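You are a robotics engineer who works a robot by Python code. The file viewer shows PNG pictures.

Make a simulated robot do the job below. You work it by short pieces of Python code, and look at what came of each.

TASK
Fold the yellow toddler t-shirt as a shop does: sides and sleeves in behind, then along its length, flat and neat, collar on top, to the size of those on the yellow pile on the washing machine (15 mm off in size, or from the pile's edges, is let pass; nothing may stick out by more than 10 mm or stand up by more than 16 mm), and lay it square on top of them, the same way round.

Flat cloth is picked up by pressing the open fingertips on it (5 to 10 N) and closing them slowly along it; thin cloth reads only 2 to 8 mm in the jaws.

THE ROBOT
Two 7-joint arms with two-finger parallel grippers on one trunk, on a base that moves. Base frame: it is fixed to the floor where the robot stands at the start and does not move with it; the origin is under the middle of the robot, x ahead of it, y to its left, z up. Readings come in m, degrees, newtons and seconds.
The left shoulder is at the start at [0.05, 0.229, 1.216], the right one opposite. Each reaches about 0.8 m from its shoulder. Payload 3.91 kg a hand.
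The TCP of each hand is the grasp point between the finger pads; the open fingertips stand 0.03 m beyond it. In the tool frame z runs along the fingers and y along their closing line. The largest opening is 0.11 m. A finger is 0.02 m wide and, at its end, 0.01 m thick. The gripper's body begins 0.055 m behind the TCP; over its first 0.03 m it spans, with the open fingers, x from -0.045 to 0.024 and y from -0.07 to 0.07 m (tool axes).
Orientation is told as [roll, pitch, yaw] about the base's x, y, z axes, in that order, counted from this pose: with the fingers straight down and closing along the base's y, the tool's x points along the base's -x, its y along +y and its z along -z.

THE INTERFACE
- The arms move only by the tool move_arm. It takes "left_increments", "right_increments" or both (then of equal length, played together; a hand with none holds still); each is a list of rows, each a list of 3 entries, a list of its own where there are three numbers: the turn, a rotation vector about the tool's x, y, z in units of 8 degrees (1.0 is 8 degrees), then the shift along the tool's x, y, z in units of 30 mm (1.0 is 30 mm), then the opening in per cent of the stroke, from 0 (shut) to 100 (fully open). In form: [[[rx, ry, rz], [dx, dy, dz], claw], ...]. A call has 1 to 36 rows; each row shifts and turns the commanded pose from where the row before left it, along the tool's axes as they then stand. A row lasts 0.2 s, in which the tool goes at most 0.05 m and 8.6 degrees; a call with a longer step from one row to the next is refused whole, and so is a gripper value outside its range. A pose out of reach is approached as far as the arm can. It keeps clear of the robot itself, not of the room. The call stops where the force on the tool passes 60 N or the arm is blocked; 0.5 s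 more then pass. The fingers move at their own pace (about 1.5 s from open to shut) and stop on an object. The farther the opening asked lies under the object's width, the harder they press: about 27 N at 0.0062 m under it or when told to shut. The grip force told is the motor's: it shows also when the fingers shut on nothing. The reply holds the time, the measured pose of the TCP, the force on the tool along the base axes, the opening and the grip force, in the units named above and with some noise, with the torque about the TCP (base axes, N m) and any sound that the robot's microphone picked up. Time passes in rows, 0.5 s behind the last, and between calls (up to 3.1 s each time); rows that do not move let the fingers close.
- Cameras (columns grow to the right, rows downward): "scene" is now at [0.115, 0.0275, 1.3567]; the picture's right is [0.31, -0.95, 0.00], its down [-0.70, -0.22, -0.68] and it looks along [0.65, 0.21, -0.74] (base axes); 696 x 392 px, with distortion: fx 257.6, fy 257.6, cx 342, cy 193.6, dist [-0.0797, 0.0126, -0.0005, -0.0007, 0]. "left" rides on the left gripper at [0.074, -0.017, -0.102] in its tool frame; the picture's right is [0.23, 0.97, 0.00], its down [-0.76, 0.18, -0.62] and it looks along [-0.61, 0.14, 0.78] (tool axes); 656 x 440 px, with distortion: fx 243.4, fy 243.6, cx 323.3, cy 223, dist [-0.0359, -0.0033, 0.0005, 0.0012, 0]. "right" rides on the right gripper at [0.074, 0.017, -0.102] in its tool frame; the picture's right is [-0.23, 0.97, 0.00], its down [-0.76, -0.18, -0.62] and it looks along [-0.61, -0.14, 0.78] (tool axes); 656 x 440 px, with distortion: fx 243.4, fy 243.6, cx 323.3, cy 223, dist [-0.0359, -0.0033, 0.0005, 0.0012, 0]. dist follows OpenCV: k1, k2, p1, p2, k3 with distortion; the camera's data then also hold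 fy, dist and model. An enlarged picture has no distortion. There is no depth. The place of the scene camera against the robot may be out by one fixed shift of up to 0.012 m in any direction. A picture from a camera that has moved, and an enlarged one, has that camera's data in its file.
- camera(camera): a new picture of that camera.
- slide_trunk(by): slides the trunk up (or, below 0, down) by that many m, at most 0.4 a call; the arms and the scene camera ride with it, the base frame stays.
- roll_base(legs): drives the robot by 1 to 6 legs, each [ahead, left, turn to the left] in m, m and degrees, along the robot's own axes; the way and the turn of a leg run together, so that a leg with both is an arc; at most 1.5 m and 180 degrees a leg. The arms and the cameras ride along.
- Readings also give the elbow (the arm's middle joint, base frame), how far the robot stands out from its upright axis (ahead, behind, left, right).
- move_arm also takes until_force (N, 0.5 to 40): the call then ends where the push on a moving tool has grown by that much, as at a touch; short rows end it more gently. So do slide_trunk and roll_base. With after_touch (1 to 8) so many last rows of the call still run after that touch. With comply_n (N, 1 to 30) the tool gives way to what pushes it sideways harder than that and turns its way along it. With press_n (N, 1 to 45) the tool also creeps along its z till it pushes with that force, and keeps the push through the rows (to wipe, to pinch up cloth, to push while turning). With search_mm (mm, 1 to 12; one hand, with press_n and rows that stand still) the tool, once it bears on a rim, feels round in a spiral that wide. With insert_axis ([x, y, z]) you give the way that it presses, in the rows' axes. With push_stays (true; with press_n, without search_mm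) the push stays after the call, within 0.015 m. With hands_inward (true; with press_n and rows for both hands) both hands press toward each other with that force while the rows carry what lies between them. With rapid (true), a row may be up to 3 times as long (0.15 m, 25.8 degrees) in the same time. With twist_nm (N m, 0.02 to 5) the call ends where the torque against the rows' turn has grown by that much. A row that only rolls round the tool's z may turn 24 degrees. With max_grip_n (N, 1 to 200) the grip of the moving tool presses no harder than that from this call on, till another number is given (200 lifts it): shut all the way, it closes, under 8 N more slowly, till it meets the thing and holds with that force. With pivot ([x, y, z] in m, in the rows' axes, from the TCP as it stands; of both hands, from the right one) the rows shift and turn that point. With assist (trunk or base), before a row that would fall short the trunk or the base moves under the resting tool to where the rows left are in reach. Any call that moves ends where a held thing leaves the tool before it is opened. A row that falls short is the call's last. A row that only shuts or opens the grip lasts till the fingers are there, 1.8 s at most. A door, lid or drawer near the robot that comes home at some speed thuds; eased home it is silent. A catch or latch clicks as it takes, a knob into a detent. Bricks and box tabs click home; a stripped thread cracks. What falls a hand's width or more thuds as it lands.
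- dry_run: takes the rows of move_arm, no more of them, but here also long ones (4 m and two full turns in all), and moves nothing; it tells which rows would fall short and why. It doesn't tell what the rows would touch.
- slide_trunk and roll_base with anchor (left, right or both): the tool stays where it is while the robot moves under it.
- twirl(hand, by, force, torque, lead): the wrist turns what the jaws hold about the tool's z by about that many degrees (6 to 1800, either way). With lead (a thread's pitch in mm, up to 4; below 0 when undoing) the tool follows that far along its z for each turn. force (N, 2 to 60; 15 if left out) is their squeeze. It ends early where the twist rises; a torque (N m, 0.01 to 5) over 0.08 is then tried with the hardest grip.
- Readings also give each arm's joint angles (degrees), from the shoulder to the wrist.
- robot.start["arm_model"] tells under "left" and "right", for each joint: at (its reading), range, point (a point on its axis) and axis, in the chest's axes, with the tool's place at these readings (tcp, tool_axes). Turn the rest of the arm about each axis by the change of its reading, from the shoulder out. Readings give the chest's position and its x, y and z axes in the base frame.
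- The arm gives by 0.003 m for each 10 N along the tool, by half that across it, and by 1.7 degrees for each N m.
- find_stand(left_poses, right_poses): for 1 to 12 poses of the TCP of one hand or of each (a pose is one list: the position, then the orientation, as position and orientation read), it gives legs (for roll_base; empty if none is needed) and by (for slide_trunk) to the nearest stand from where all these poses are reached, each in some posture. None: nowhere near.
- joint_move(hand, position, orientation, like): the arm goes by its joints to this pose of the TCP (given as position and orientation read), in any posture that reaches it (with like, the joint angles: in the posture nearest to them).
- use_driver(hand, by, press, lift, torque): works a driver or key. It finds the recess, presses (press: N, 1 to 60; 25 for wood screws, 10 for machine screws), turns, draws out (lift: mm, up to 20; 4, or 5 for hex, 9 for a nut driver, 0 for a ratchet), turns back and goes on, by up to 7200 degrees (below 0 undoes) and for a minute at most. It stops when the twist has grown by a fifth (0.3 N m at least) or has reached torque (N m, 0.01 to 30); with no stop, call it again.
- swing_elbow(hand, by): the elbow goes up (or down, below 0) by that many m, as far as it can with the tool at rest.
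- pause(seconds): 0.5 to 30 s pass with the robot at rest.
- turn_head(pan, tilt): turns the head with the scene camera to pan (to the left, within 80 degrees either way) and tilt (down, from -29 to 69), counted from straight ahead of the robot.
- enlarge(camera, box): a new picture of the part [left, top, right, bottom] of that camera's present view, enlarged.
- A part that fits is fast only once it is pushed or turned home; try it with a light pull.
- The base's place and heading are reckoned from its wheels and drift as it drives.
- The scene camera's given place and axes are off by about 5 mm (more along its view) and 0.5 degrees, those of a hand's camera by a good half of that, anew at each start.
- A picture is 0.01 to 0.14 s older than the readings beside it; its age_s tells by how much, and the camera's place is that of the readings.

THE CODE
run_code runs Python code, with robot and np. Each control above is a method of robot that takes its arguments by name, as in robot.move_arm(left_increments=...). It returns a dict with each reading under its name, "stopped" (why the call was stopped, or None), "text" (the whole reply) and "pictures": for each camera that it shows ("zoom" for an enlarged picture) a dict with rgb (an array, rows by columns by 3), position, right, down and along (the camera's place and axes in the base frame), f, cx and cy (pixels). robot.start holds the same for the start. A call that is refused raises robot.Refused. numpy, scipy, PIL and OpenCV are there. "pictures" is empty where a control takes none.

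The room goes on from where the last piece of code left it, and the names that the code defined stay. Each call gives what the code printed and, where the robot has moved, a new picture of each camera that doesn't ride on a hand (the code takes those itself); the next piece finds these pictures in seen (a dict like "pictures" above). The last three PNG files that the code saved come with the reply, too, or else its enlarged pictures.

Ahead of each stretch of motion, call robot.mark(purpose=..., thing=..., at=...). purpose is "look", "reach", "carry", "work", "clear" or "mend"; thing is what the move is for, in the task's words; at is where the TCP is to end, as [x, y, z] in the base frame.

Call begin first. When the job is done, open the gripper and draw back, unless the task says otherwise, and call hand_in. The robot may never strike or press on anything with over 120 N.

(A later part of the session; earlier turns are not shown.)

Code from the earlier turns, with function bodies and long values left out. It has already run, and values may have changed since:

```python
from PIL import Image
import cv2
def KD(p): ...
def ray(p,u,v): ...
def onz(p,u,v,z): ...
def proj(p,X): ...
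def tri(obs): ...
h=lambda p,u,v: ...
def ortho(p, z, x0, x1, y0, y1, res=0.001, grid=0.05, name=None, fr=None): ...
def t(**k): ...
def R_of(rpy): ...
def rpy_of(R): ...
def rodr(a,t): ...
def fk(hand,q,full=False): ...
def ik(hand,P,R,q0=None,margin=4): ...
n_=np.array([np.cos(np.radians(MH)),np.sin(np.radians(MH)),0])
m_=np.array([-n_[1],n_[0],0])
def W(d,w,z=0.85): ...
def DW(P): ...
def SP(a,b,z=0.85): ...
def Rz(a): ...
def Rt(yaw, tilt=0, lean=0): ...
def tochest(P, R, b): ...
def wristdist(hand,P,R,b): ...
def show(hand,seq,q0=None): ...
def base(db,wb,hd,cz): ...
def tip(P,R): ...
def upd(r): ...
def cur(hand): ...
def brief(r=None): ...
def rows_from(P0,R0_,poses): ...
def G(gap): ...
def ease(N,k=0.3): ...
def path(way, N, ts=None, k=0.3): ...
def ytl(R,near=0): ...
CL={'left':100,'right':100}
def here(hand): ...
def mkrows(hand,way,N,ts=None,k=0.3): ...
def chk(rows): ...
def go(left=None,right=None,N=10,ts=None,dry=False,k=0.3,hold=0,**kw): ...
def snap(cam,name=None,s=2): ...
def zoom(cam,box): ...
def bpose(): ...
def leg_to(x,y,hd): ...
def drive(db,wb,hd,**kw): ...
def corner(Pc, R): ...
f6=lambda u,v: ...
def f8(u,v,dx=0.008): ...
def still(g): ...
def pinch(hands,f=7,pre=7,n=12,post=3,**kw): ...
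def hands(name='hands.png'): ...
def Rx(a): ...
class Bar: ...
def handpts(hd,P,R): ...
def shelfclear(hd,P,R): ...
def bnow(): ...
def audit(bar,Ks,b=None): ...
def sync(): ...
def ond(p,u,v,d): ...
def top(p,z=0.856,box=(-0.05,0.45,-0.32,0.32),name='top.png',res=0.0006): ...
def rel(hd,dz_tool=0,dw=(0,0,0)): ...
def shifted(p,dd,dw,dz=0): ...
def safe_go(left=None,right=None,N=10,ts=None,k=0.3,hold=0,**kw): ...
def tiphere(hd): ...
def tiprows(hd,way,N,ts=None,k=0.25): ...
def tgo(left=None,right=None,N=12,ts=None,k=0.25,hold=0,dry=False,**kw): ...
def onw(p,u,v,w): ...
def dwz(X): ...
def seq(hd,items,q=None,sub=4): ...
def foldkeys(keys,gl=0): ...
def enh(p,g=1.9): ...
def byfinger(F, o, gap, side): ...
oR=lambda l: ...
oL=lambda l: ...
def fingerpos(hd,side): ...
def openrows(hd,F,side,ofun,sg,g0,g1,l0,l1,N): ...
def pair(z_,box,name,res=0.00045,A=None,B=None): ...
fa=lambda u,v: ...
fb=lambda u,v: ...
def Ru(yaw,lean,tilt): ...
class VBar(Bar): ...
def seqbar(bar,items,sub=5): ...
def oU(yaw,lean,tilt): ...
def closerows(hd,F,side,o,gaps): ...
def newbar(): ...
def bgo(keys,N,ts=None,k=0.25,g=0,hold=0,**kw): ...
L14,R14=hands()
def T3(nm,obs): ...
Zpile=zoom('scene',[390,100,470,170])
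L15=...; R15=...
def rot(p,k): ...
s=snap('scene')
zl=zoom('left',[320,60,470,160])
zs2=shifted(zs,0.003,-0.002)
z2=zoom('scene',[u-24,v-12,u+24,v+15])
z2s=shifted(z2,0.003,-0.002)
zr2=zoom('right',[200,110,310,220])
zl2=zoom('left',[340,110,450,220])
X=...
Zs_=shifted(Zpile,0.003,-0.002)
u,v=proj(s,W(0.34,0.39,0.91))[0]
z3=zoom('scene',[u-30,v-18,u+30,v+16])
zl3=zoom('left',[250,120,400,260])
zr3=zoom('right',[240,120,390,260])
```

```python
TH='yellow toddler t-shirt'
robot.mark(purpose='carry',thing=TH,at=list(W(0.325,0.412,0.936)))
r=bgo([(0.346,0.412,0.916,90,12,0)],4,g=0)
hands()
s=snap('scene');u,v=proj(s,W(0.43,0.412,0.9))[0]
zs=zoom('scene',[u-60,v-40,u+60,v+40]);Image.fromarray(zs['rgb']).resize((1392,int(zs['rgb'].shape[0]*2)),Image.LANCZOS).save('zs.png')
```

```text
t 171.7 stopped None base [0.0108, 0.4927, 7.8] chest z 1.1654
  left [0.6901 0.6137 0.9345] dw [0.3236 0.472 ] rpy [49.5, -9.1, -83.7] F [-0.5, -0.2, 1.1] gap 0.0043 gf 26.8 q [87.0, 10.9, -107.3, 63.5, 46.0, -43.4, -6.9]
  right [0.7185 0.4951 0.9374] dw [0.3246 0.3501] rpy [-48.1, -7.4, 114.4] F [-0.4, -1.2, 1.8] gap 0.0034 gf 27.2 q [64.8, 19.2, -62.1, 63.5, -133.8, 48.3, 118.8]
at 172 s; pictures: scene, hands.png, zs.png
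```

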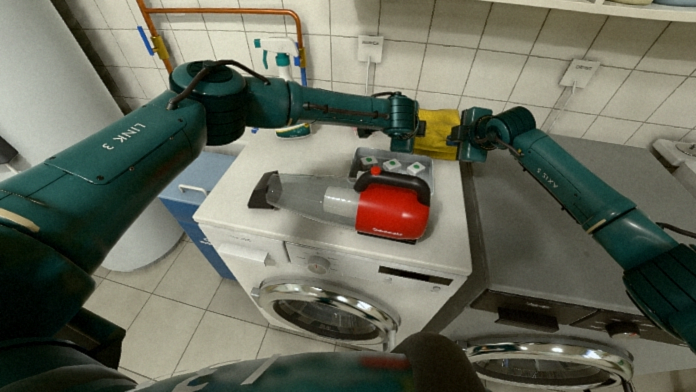

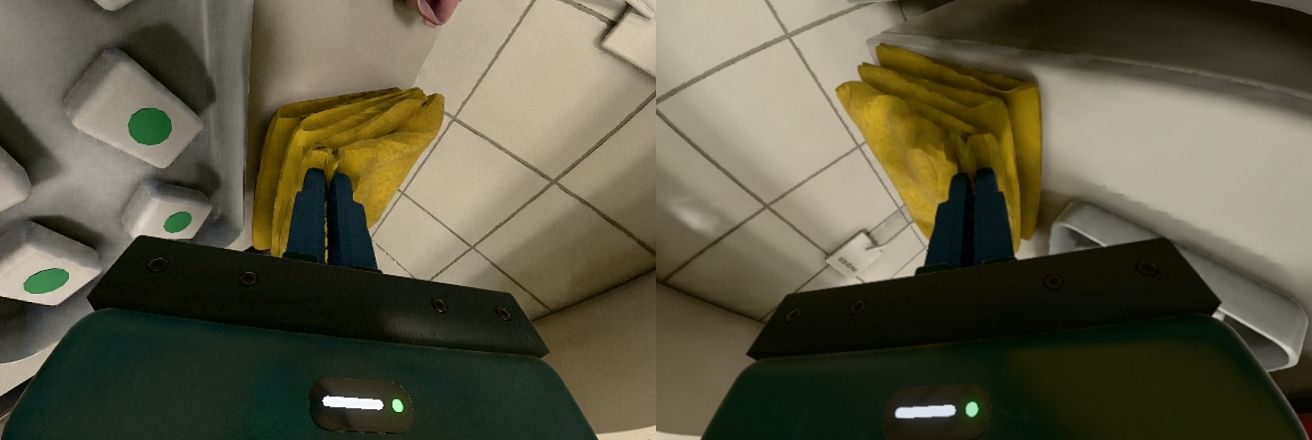

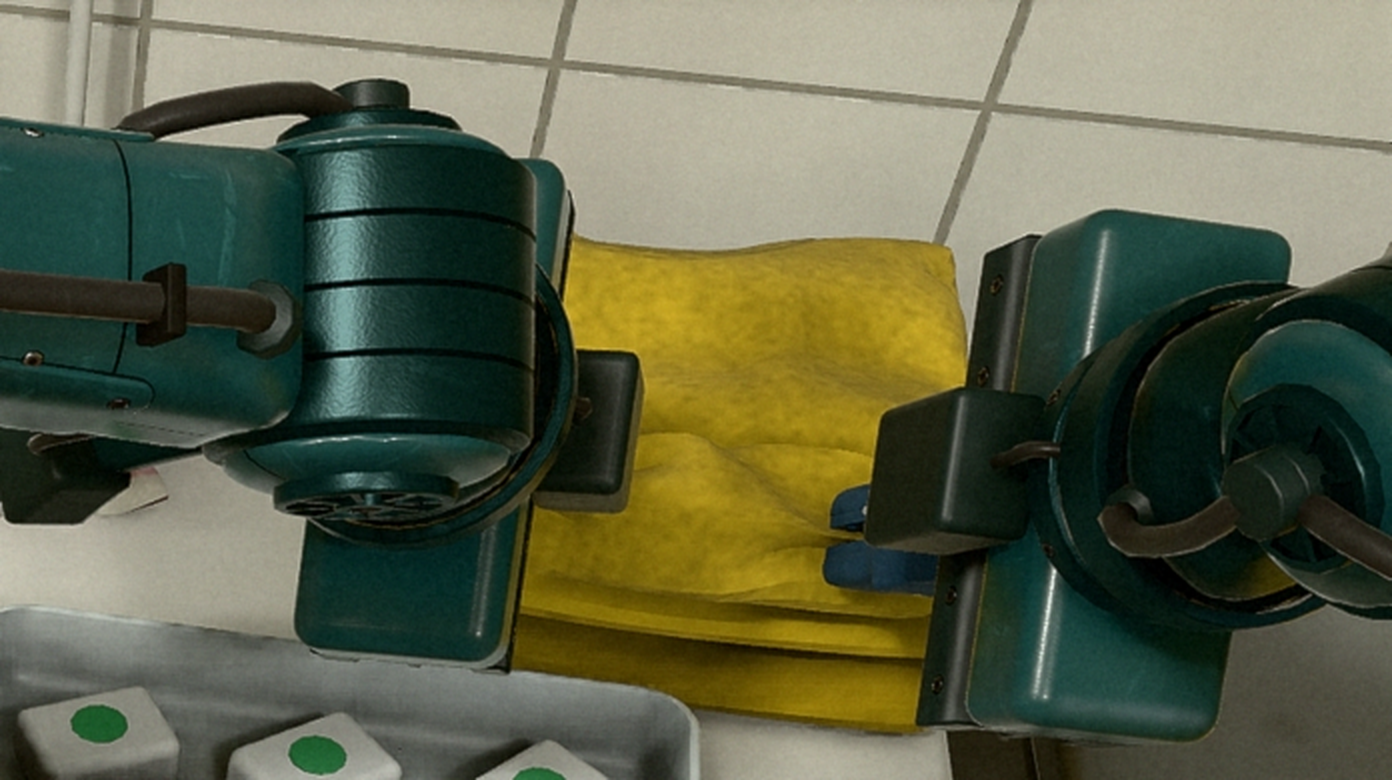

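```python
robot.mark(purpose='clear',thing=TH,at=list(W(0.345,0.412,1.02)))
tl,ol,_=tiphere('left');tr,orr,_=tiphere('right');print(tl,ol,tr,orr)
zl_=cur('left')[1][:,2];zr_=cur('right')[1][:,2]
def dv(v): return np.array([v@n_,v@m_,v[2]])
g=G(0.018)
L=[(tl,ol,g),(tl-0.03*dv(zl_),ol,g),((0.365,0.525,1.01),(ol[0],ol[1],50),g)]
R=[(tr,orr,g),(tr-0.03*dv(zr_),orr,g),((0.365,0.285,1.01),(orr[0],orr[1],-50),g)]
r=upd(robot.move_arm(left_increments=[still(g)]*2,right_increments=[still(g)]*2));CL['left']=CL['right']=g;brief(r)
r=tgo(L[1:],R[1:],N=10)
hands()
s=snap('scene');u,v=proj(s,W(0.43,0.412,0.9))[0]
zs=zoom('scene',[u-60,v-40,u+60,v+40]);Image.fromarray(zs['rgb']).resize((1392,int(zs['rgb'].shape[0]*2)),Image.LANCZOS).save('zs.png')
```

```text
[0.3459 0.4663 0.9153] [-83.7   9.1  49.5] [0.3459 0.357  0.9175] [-245.6    7.4  -48.1]
t 177.1 stopped None base [0.0108, 0.4927, 7.8] chest z 1.1654
  left [0.6901 0.6136 0.9347] dw [0.3235 0.4719] rpy [49.3, -8.6, -83.7] F [-0.4, -0.1, 0.4] gap 0.0183 gf 0.1 q [87.2, 10.6, -107.4, 63.3, 46.3, -43.7, -7.4]
  right [0.7184 0.4951 0.9364] dw [0.3245 0.3501] rpy [-48.1, -7.4, 114.4] F [0.0, -0.9, 1.5] gap 0.0183 gf 0.1 q [64.7, 19.2, -62.2, 63.6, -133.9, 48.2, 118.8]
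t 179.6 stopped None base [0.0108, 0.4927, 7.8] chest z 1.1641
  left [0.6959 0.6756 1.0288] dw [0.3431 0.531 ] rpy [50.0, -9.1, -84.0] F [-0.2, 0.0, 0.4] gap 0.0183 gf 0.0 q [96.7, 20.4, -104.7, 69.2, 58.5, -45.2, -19.8]
  right [0.7525 0.4295 1.0294] dw [0.3429 0.2785] rpy [-49.7, -7.5, 114.5] F [0.3, -1.3, 1.6] gap 0.0183 gf 0.1 q [73.2, 25.0, -57.9, 61.3, -121.7, 53.4, 107.2]
at 180 s; pictures: scene, hands.png, zs.png
```

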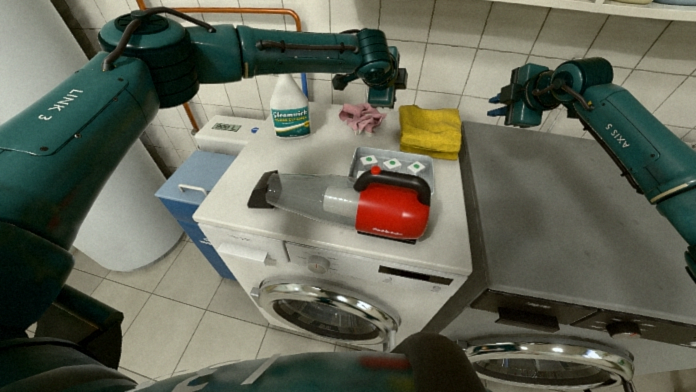

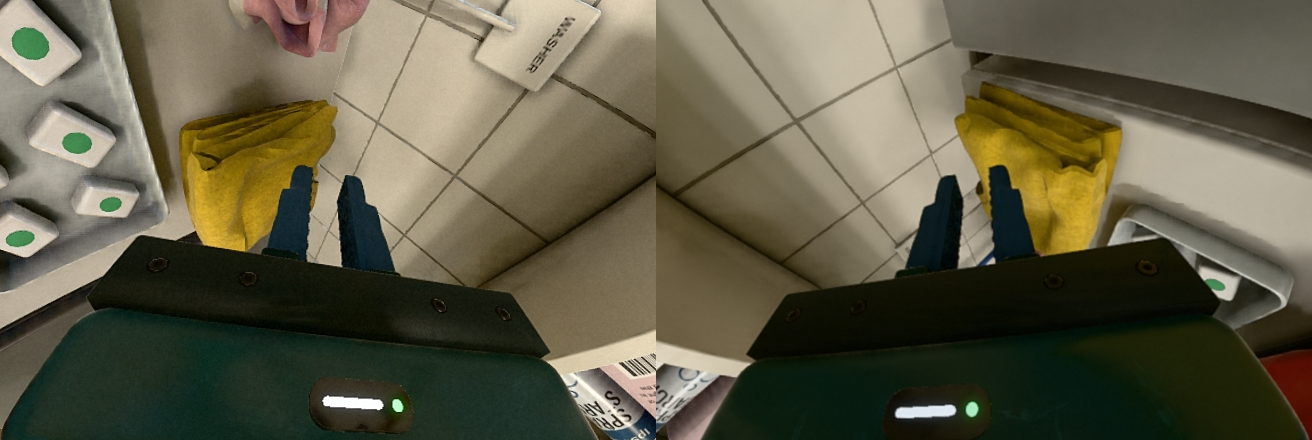

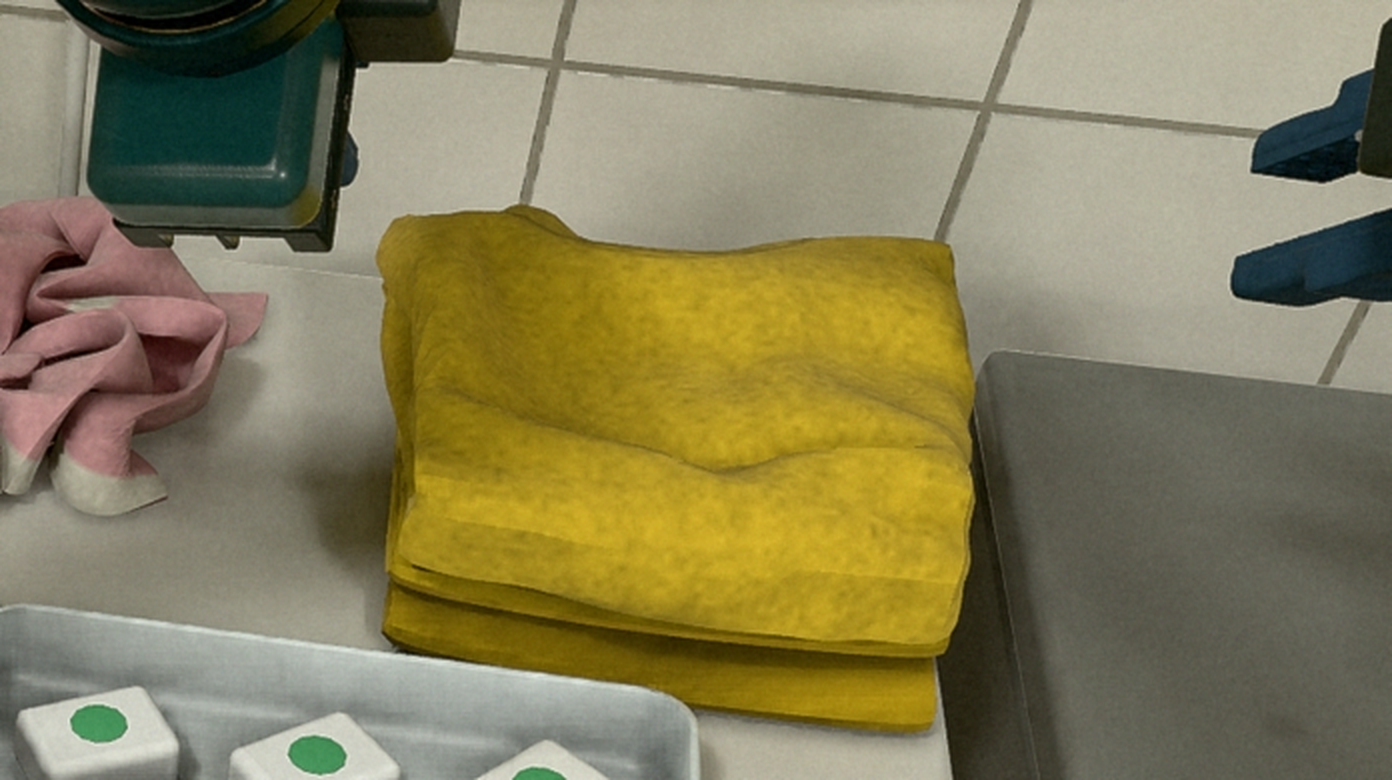

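```python
S16=shifted(zs,0.003,-0.002);L16=snap('left');R16=snap('right')
zl=zoom('left',[160,85,360,265]); zr=zoom('right',[285,70,485,260])
ZL16,ZR16=zl,zr
Image.fromarray(enh(zl,1.6)).resize((1312,zl['rgb'].shape[0]*2),Image.LANCZOS).save('zl.png')
Image.fromarray(enh(zr,1.8)).resize((1312,zr['rgb'].shape[0]*2),Image.LANCZOS).save('zr.png')
print(dwz(zl['position']),dwz(zr['position']))
```

```text
[0.2638 0.6221 0.2129] [0.2717 0.1824 0.217 ]
at 180 s; pictures: zl.png, zr.png
```

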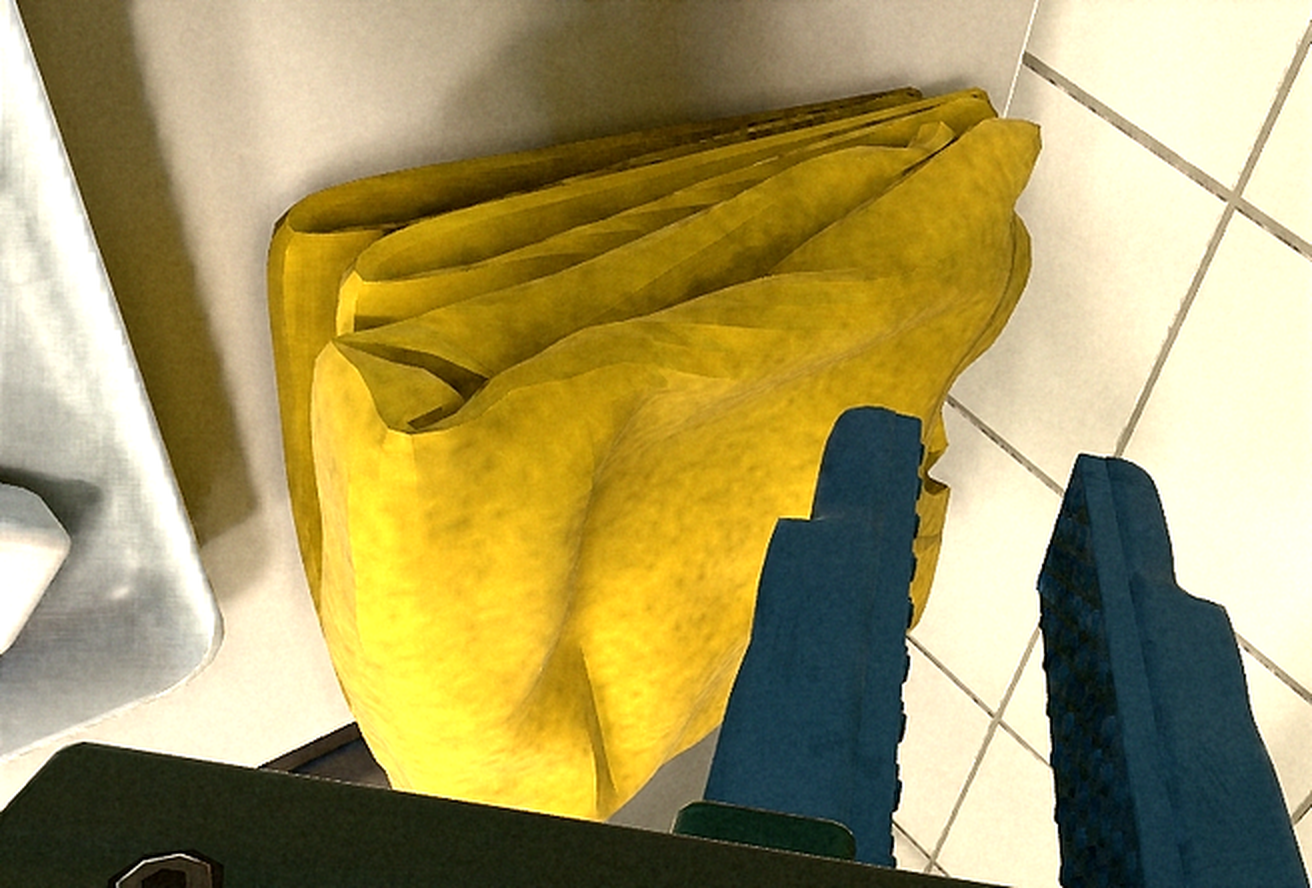

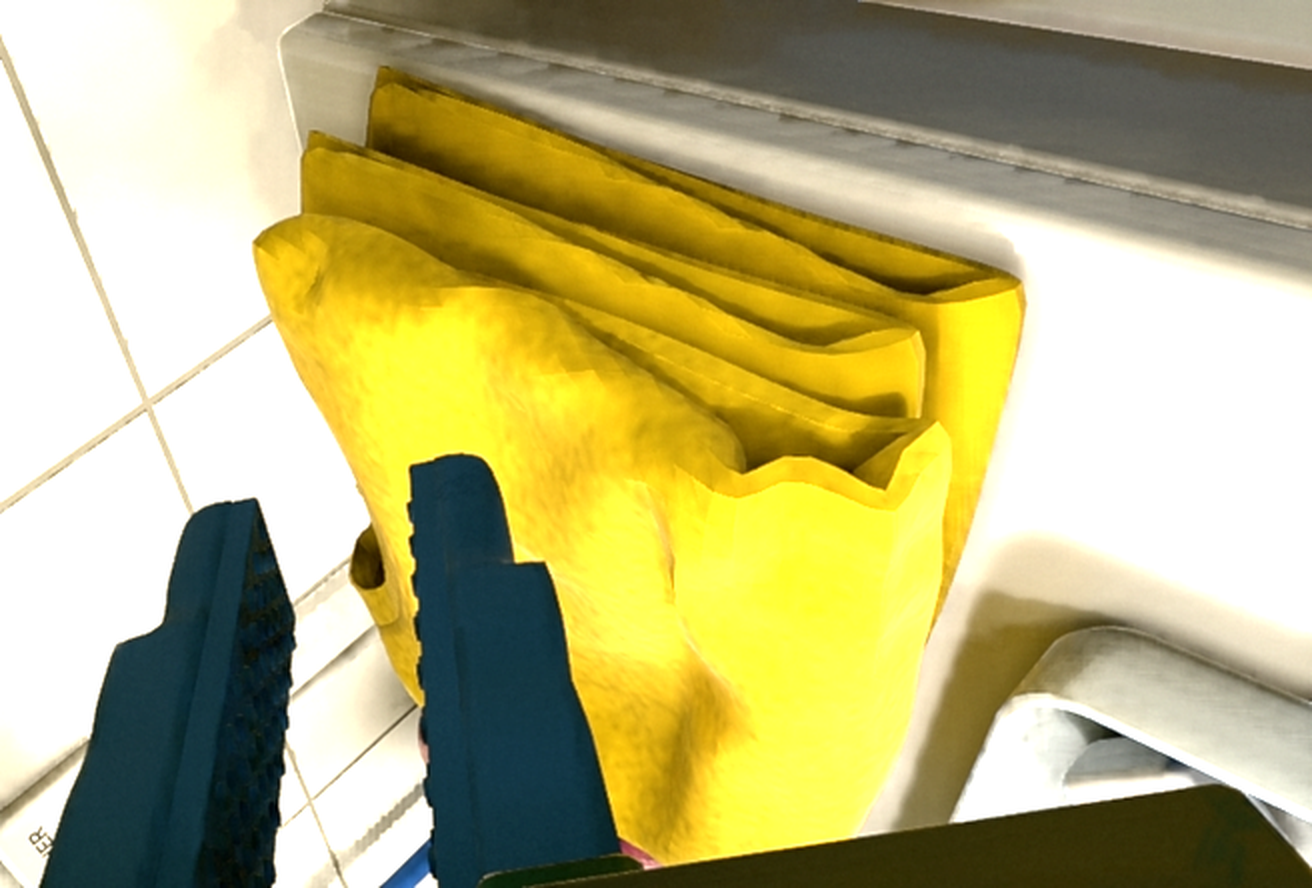

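```python
from scipy import ndimage as ndi
for nm,obs in (('pile1 NR',[h(S16,930,725),h(ZR16,1022,285)]),('pile2 NR',[h(S16,945,655),h(ZR16,918,332)]),('pk FR',[h(S16,950,245),h(ZR16,254,243)]),
               ('pk NR low',[h(S16,950,640),h(ZR16,938,422)]),('pk NR top',[h(S16,960,583),h(ZR16,890,505)]),('pk ruck R',[h(S16,968,470),h(ZR16,735,497)]),
               ('pile1 NL',[h(S16,385,632),h(ZL16,285,212)]),('pile2 NL',[h(S16,388,573),h(ZL16,355,265)]),('pk NL',[h(S16,400,555),h(ZL16,333,340)]),('pk NL top',[h(S16,412,500),h(ZL16,410,433)]),
               ('pk FL',[h(S16,392,220),h(ZL16,1040,125)]),('collarL',[h(S16,520,207),h(ZL16,1030,250),h(ZR16,352,575)]),('valley',[h(S16,722,470),h(ZL16,580,645)])):
    T3(nm,obs)
def rect(p,z,box,res):
    d=np.arange(box[1],box[0],-res);w=np.arange(box[3],box[2],-res)
    D_,W_=np.meshgrid(d,w,indexing='ij')
    Z=z if np.ndim(z) else np.full(D_.shape,z)
    O=W(0,0,0);P=O+D_[...,None]*n_+W_[...,None]*m_+Z[...,None]*np.array([0,0,1.])
    X=P-p['position'];C=np.stack([X@p['right'],X@p['down'],X@p['along']],-1)
    u=p['f']*C[...,0]/C[...,2]+p['cx'];v=p.get('fy',p['f'])*C[...,1]/C[...,2]+p['cy']
    return cv2.remap(p['rgb'],u.astype(np.float32),v.astype(np.float32),cv2.INTER_CUBIC)
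print(W(0,0,0),ZL16.keys())
u,v=proj(s,W(0.43,0.412,0.9))[0]
ZS16=shifted(zoom('scene',[u-36,v-29,u+36,v+20]),0.003,-0.002)
bx=(0.31,0.57,0.30,0.52)
ims=[enh({'rgb':rect(p,0.918,bx,0.0005)},g) for p,g in((ZL16,1.5),(ZS16,1.15),(ZR16,1.4))]
Image.fromarray(np.hstack(ims)).save('rect.png')
```

```text
pile1 NR [0.3455 0.3281] 0.856 [0.0009, 0.0009]
pile2 NR [0.3548 0.3298] 0.8754 [0.0001, 0.0001]
pk FR [0.5137 0.3296] 0.9201 [0.0014, 0.0014]
pk NR low [0.3402 0.335 ] 0.8913 [0.0004, 0.0004]
pk NR top [0.3372 0.3392] 0.912 [0.0002, 0.0002]
pk ruck R [0.3629 0.3398] 0.9282 [0.0026, 0.0026]
pile1 NL [0.346  0.4872] 0.8643 [0.0009, 0.0009]
pile2 NL [0.347  0.4895] 0.8853 [0.0015, 0.0015]
pk NL [0.3347 0.4879] 0.9005 [0.0014, 0.0014]
pk NL top [0.3333 0.4868] 0.9223 [0.0034, 0.0034]
pk FL [0.499  0.5046] 0.914 [0.0002, 0.0002]
collarL [0.5194 0.4645] 0.9133 [0.0009, 0.0033, 0.0036]
valley [0.3712 0.4025] 0.9178 [0.0012, 0.0012]
[0.481 0.081 0.   ] dict_keys(['position', 'right', 'down', 'along', 'f', 'cx', 'cy', 'age_s', 'rgb'])
at 180 s; pictures: rect.png
```

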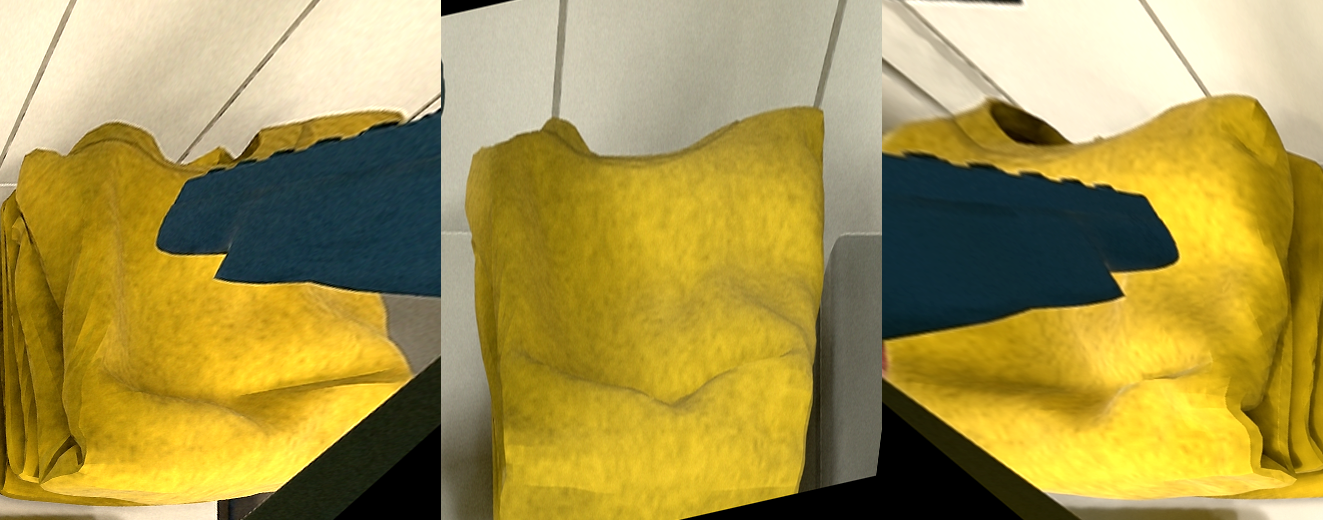

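```python
def feat(img,s1=1.2,s2=6):
    a=img.astype(np.float32);y=(a[...,0]>a[...,2]*2.0+8)&(a[...,0]>35)
    g=np.log(a[...,0]+a[...,1]+10);m=y.astype(np.float32)
    gb=lambda x,s:cv2.GaussianBlur(x,(0,0),s)
    f=gb(g*m,s1)/(gb(m,s1)+1e-3)-gb(g*m,s2)/(gb(m,s2)+1e-3)
    m2=ndi.binary_erosion(y,iterations=3)
    return np.clip(f,-0.05,0.05)*m2,m2
def sweep(A,B,box,res=0.0007,zs_=np.arange(0.88,0.952,0.001),win=11,offs=((0,0),),base=None):
    gb=lambda x:cv2.GaussianBlur(x,(0,0),win)
    out=[]
    for z in zs_:
        zz_=z if base is None else base+z
        fa,ma=feat(rect(A,zz_,box,res));fb,mb=feat(rect(B,zz_,box,res));m=(ma&mb).astype(np.float32)
        fa=fa*m;fb=fb*m
        out.append(gb(fa*fb)/np.sqrt(gb(fa*fa)*gb(fb*fb)+1e-12)*np.clip(gb(m)*1.3,0,1)*m)
    return np.array(out)
def bestshift(A,B,box,rng=np.arange(-0.006,0.0061,0.001),axis=None,zs_=np.arange(0.895,0.945,0.0015)):
    # shift B along the normal of the mean epipolar plane
    c=W((box[0]+box[1])/2,(box[2]+box[3])/2,0.915);nrm=np.cross(A['position']-c,B['position']-c);nrm/=np.linalg.norm(nrm)
    sc=[]
    for t in rng:
        B2=dict(B,position=B['position']+t*nrm);v=sweep(A,B2,box,res=0.0009,zs_=zs_,win=10).max(0);sc.append(v[v>0].mean())
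    t=rng[int(np.argmax(sc))];print(np.round(sc,3),t)
    return dict(B,position=B['position']+t*nrm)
import time;t0=time.time()
bx=(0.32,0.56,0.31,0.515)
La=bestshift(ZS16,ZL16,bx);Ra=bestshift(ZS16,ZR16,bx);print(time.time()-t0)
def showh(vol,zs_,box,res,name,thr=0.3,lo=0.89,hi=0.945):
    z=zs_[vol.argmax(0)];c=vol.max(0)
    im=cv2.applyColorMap((np.clip((z-lo)/(hi-lo),0,1)*255).astype(np.uint8),cv2.COLORMAP_TURBO)[...,::-1].copy();im[c<thr]=0
    return im,z,c
zs_=np.arange(0.88,0.952,0.001)
v1=sweep(ZS16,La,bx);v2=sweep(ZS16,Ra,bx)
i1,z1,c1=showh(v1,zs_,bx,0.0007,'');i2,z2_,c2=showh(v2,zs_,bx,0.0007,'')
Image.fromarray(np.hstack([i1,i2])).resize((i1.shape[1]*4,i1.shape[0]*2)).save('hm.png')
def table(z,c,box,res,thr=0.3,ds=np.arange(0.54,0.33,-0.015),ws=np.arange(0.49,0.32,-0.015)):
    print('      '+' '.join('%4d'%round(w*1000) for w in ws))
    for d in ds:
        i=int((box[1]-d)/res);print('%.3f '%d+' '.join(('%4d'%round(z[i,j]*1000) if c[i,j]>thr else '   .') for j in [int((box[3]-w)/res) for w in ws]))
table(z1,c1,bx,0.0007);table(z2_,c2,bx,0.0007)
```

```text
[0.296 0.295 0.291 0.29  0.301 0.328 0.369 0.364 0.312 0.272 0.255 0.25  0.247] 0.0
[0.282 0.292 0.31  0.33  0.34  0.331 0.324 0.314 0.309 0.303 0.304 0.299 0.294] -0.002
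15.634967803955078
       490  475  460  445  430  415  400  385  370  355  340  325
0.540    .    .    .    .  887    .    .    .    .    .    .    .
0.525    .    .    .    .    .    .    .    .    .    .    .    .
0.510  891    .    .    .    .    .    .    .    .    .    .    .
0.495    .    .    .    .    .    .    .    .    .    .    .    .
0.480    .  927  927  923  909    .  884    .    .    .    .    .
0.465  888  932  932  927    .    .    .    .    .    .  882  880
0.450  888  931  931    .    .    .    .    .    .    .  890    .
0.435  934    .  926    .  901    .    .    .    .    .    .    .
0.420  894  893    .  920  920  921  923    .    .    .    .  888
0.405  922    .    .  919  919  921  924  928  929  926  906  896
0.390  922  933  924    .    .  922  925  929  930  930  907    .
0.375  919  929  926  927  924  920  918    .  931  931  909    .
0.360  931  930  930  928  926  921  919  944  931  931  901    .
0.345    .  928  931  930  929    .  929    .    .    .    .    .
0.330  930  897  898  918    .    .  908    .    .    .    .    .
       490  475  460  445  430  415  400  385  370  355  340  325
0.540    .    .    .    .    .    .    .    .    .  893    .    .
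0.525    .    .    .    .    .  897    .    .    .  880  880    .
0.510    .    .    .  908  903    .    .    .    .    .  909  889
0.495    .    .    .  909  909    .    .  894    .  925  921  889
0.480    .    .  925    .    .  919    .  902    .  926    .  903
0.465    .    .    .    .    .    .  892  901  927  923  923    .
0.450    .    .    .    .    .    .    .    .    .  933  918  893
0.435    .    .    .    .    .    .    .    .    .  917  916  891
0.420    .    .  888    .    .    .    .    .    .    .  918  891
0.405    .  908    .  913    .  917  903    .  925  924  901  891
0.390    .  899    .    .    .  904  913  919  926  926  901    .
0.375  928  928  926  924  922    .  914  919  934  931  900    .
0.360    .  928  927  926  924    .    .  926  939  933  925    .
0.345    .  896  914  927  926  927  926  925  924  915  911    .
0.330    .    .    .  916  918  917  918  915  915  914    .    .
at 180 s; pictures: hm.png
```

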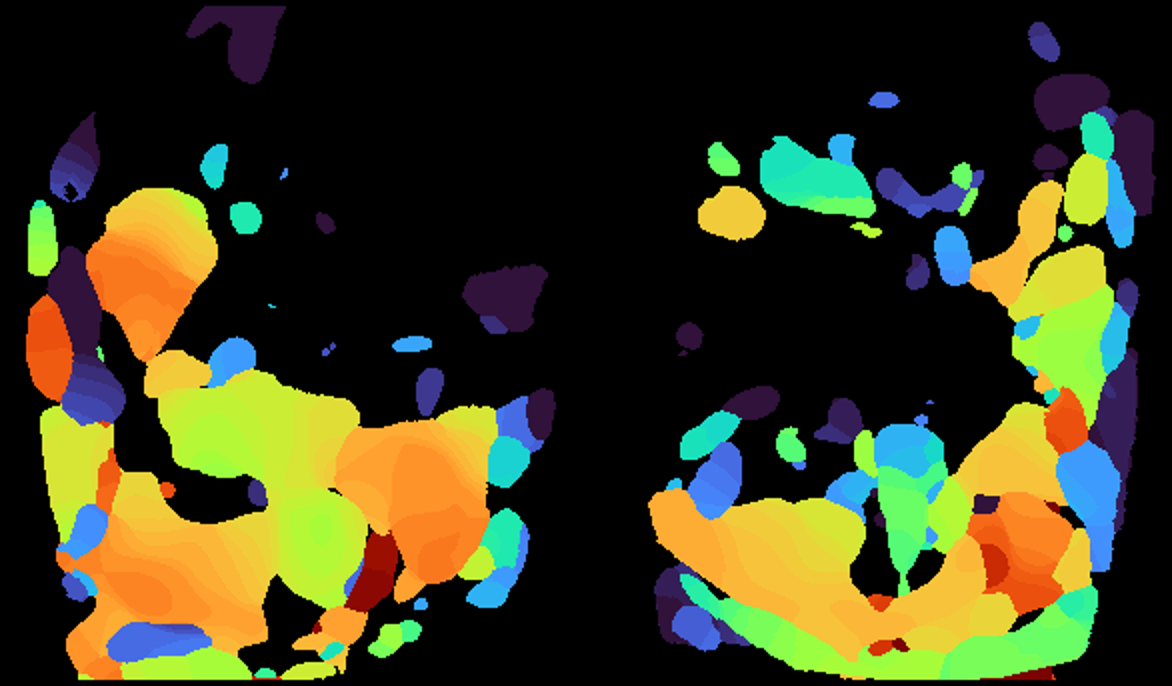

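```python
Zp_=shifted(Zpile,0.003,-0.002)
T3('pile2 FR',[h(Zp_,985,195),h(ZR16,303,160)]);T3('pile2 FL',[h(Zp_,372,150),h(ZL16,982,92)])
T3('pile2 NR',[h(Zp_,1005,580),h(ZR16,918,332)]);T3('pile2 NL',[h(Zp_,358,490),h(ZL16,355,265)])
am=robot.start['arm_model']['right'];print(am if not isinstance(am,dict) else {k:(v if k!='joints' else [j['range'] for j in v]) for k,v in am.items()})
```

```text
pile2 FR [0.5264 0.3249] 0.8886 [0.0019, 0.0019]
pile2 FL [0.509  0.4979] 0.8881 [0.0005, 0.0005]
pile2 NR [0.3549 0.3295] 0.877 [0.0008, 0.0008]
pile2 NL [0.3471 0.4894] 0.8858 [0.001, 0.001]
{'at': [108.99, 49.11, -88.39, 117.52, -71.57, 97.94, -110.26], 'range': [[-66.0, 170.0], [-23.0, 147.0], [-147.0, 147.0], [2.0, 144.0], [-164.0, 164.0], [-115.0, 115.0], [-172.0, 172.0]], 'point': [[0.05, -0.1646, 0.0], [0.05, -0.229, 0.0], [0.1076, -0.2993, 0.0198], [0.256, -0.4503, 0.0715], [0.3061, -0.3684, 0.0915], [0.3753, -0.1787, 0.1207], [0.3755, -0.1785, 0.0657]], 'axis': [[0.0, -1.0, 0.0], [0.3254, 0.0, -0.9456], [0.6189, -0.756, 0.213], [-0.3454, -0.0184, 0.9383], [0.3396, 0.9296, 0.1432], [-0.9392, 0.3434, -0.002], [0.0037, 0.0041, -1.0]], 'slides': [False, False, False, False, False, False, False], 'tcp': [0.376, -0.178, -0.0693], 'tool_axes': [[-1.0, -0.0032, -0.0037], [-0.0032, 1.0, 0.0041], [0.0037, 0.0041, -1.0]]}
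at 180 s; pictures: none, as the robot has not moved
```

```python
cz=1.164
b0=(-0.365,0.5065,-5.2,cz)
for hd_ in (20,30):
    b1=(-0.365,0.5065,hd_,cz)
    print('heading',hd_)
    seq('right',[('now',(0.365,0.285,1.01),(-245.5,7.5,-49.7),b0),('hov',(0.37,0.40,1.0),(-167,-48,0),b0),('turn',(0.37,0.40,1.0),(-167,-48,0),b1),
      ('far',(0.49,0.412,0.91),(-167,-45,0),b1),('farup',(0.49,0.412,1.0),(-167,-45,0),b1),('far30',(0.49,0.412,0.91),(-167,-30,0),b1),('near',(0.36,0.412,0.91),(-167,-30,0),b1),('near0',(0.36,0.412,0.91),(-167,0,0),b1)])
print('left')
seq('left',[('now',(0.365,0.525,1.01),(-84,9.1,50),b0),('mid',(0.22,0.60,1.10),(-70,9,30),b0),('rest',(0.03,0.66,1.10),(-50,5,10),b0)])
```

```text
heading 20
now     r [  73.   26.  -58.   63. -122.   54.  107.] e0 wd 0.542
hov     r [  83.    9.  -80.   56. -136.   59.   50.] e0 wd 0.557
turn    r [  79.   52.  -77.   91. -139.   70.   64.] e0 wd 0.456
far     r [  76.   27.  -77.   37. -131.   46.   41.] e0 wd 0.592
farup   r [  84.   30.  -75.   42. -128.   56.   38.] e0 wd 0.583
far30   r [  83.   14.  -73.    7. -114.   54.   16.] e18 wd 0.631
near    r [ 85.  11. -98.   6. -91.  64.  18.] e94 wd 0.505
near0   r [ 87.  13. -88.   6. -92.  87.  13.] e2 wd 0.610
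heading 30
now     r [  73.   26.  -58.   63. -122.   54.  107.] e0 wd 0.542
hov     r [  83.    9.  -80.   56. -136.   59.   50.] e0 wd 0.557
turn    r [  77.   70.  -77.  101. -138.   70.   68.] e0 wd 0.419
far     r [  73.   49.  -78.   57. -133.   50.   52.] e0 wd 0.556
farup   r [  82.   51.  -76.   60. -129.   60.   46.] e0 wd 0.547
far30   r [  79.   38.  -74.   33. -116.   60.   28.] e0 wd 0.596
near    r [  72.   62.  -76.   88. -124.   71.   59.] e0 wd 0.468
near0   r [  79.   45.  -73.   48. -102.   92.   32.] e0 wd 0.574
left
now     l [  97.   21. -105.   71.   58.  -46.  -19.] e0 wd 0.521
mid     l [113.  37. -99.  97.  83. -76. -14.] e0 wd 0.436
rest    l [123.  52. -96. 123. 107. -93.  13.] e0 wd 0.328
at 180 s; pictures: none, as the robot has not moved
```

```python
robot.mark(purpose='reach',thing=TH,at=list(W(0.33,0.412,1.01)))
L=[((0.22,0.60,1.10),(-70,9,30),G(0.018)),((0.03,0.66,1.11),(-50,5,10),G(0.018))]
R=[((0.352,0.412,0.99),(-167,-46,0),G(0.09))]
r=tgo(L,R,N=14)
if r is not None and r['stopped'] is None:
    R17=snap('right');ZR17=zoom('right',[200,40,470,250])
    r=drive(-0.365,0.5065,30,anchor='right')
    r=upd(robot.turn_head(pan=-38,tilt=36))
    hands();print(tiphere('right'))
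```

```text
Traceback (most recent call last):
  File "code94", line 4, in <module>
    r=tgo(L,R,N=14)
  File "code35", line 15, in tgo
    r=upd(robot.move_arm(**a,**kw))
          ~~~~~~~~~~~~~~^^^^^^^^^^
Refused: row 4 steps farther than a row can; nothing moved
at 180 s; pictures: scene
```

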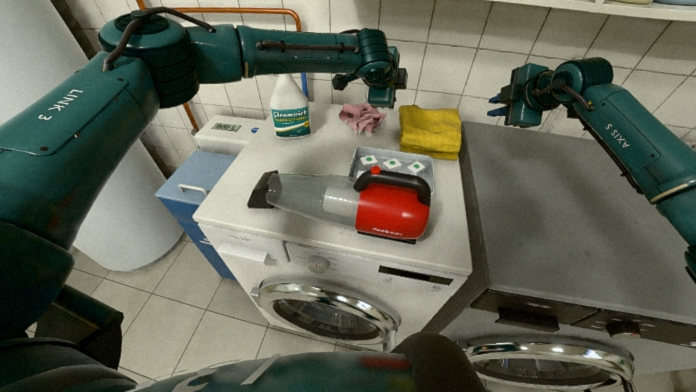

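```python
r=tgo(L,R,N=19)
if r is not None and r['stopped'] is None:
    R17=snap('right');ZR17=zoom('right',[200,40,470,250])
    r=drive(-0.365,0.5065,30,anchor='right')
    r=upd(robot.turn_head(pan=-38,tilt=36))
    hands();print(tiphere('right'))
```

```text
t 183.8 stopped None base [0.0108, 0.4927, 7.8] chest z 1.1644
  left [0.3555 0.7297 1.1389] dw [0.0236 0.6603] rpy [10.0, -5.2, -49.8] F [-0.2, 0.0, 0.3] gap 0.0183 gf 0.0 q [124.0, 51.9, -95.8, 121.3, 107.9, -94.1, 11.8]
  right [0.7115 0.5568 1.0105] dw [0.3316 0.4118] rpy [0.1, 46.2, -167.2] F [0.5, -1.0, 1.4] gap 0.0897 gf 0.1 q [83.9, 8.4, -82.9, 58.1, -133.8, 60.6, 53.3]
leg [0.0004406186184331915, -0.0005338930886940555, 35.2]
t 189.2 stopped None base [0.0049, 0.4894, 43.0] chest z 1.1641
  left [0.1546 0.8845 1.1388] dw [-0.1373  0.8563] rpy [10.0, -5.2, -14.9] F [-0.4, -0.2, 0.3] gap 0.0183 gf 0.0 q [124.0, 51.9, -95.8, 121.2, 108.0, -94.1, 11.7]
  right [0.7111 0.5532 1.0108] dw [0.3304 0.4083] rpy [0.0, 46.3, -167.4] F [0.9, -0.4, 1.5] gap 0.0897 gf 0.1 q [79.1, 68.6, -80.5, 102.5, -137.1, 71.5, 71.0]
base dw [-0.372  0.505] hd 30.0 [0.61, 0.3, 0.52, 0.57]
(array([0.3522, 0.4081, 0.9901]), array([-167.3,  -46.3,    0. ]), 81.81818181818181)
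at 191 s; pictures: scene, hands.png
```

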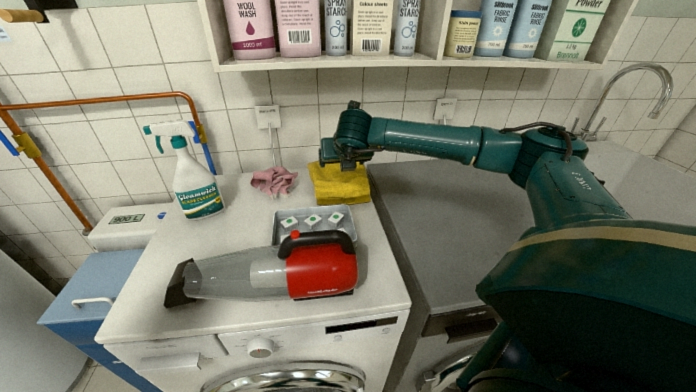

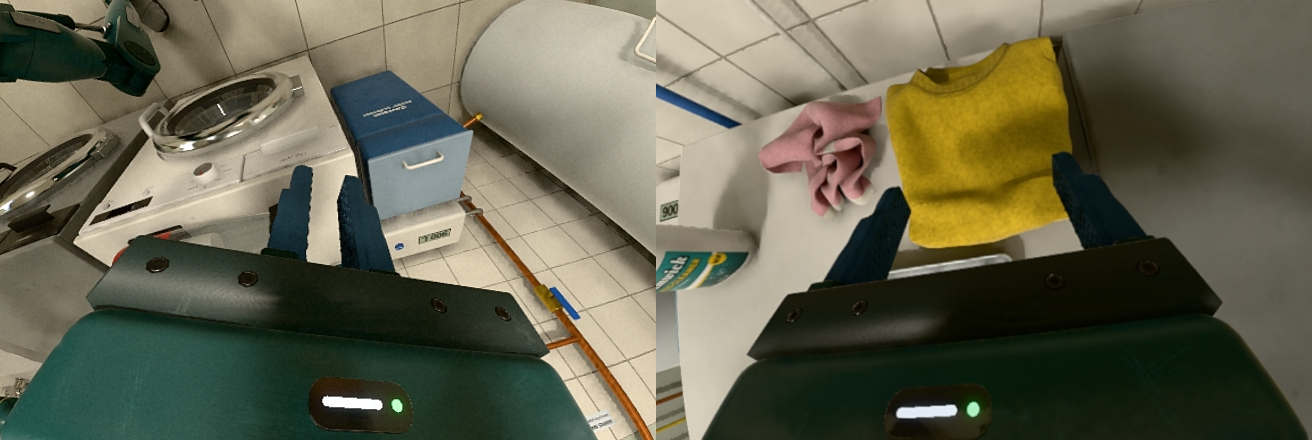

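```python
ZR18=zoom('right',[200,25,470,260]);print(dwz(ZR18['position']),dwz(ZR17['position']))
Image.fromarray(enh(ZR18,1.3)).resize((1312,ZR18['rgb'].shape[0]*2),Image.LANCZOS).save('zr.png')
bx=(0.31,0.57,0.30,0.52)
def grid(im,box,res,step=0.02):
    im=im.copy()
    for d in np.arange(np.ceil(box[0]/step)*step,box[1],step):
        i=int(round((box[1]-d)/res));cv2.line(im,(0,i),(8,i),(255,0,0),1);cv2.putText(im,'%d'%round(d*1000),(10,i+4),0,0.35,(255,0,0),1)
    for w in np.arange(np.ceil(box[2]/step)*step,box[3],step):
        j=int(round((box[3]-w)/res));cv2.line(im,(j,0),(j,8),(255,0,0),1);cv2.putText(im,'%d'%round(w*1000),(j-10,20),0,0.35,(255,0,0),1)
    return im
Image.fromarray(np.hstack([grid(enh({'rgb':rect(p,0.918,bx,0.0004)},1.3),bx,0.0004) for p in (ZR17,ZR18)])).save('rect.png')
s=snap('scene');u,v=proj(s,W(0.43,0.412,0.9))[0]
zs=zoom('scene',[u-45,v-28,u+45,v+26]);Image.fromarray(zs['rgb']).resize((1392,int(zs['rgb'].shape[0]*2)),Image.LANCZOS).save('zs.png');ZS18=zs
```

```text
[0.3076 0.3912 0.2795] [0.3086 0.3949 0.2793]
at 191 s; pictures: zr.png, rect.png, zs.png
```

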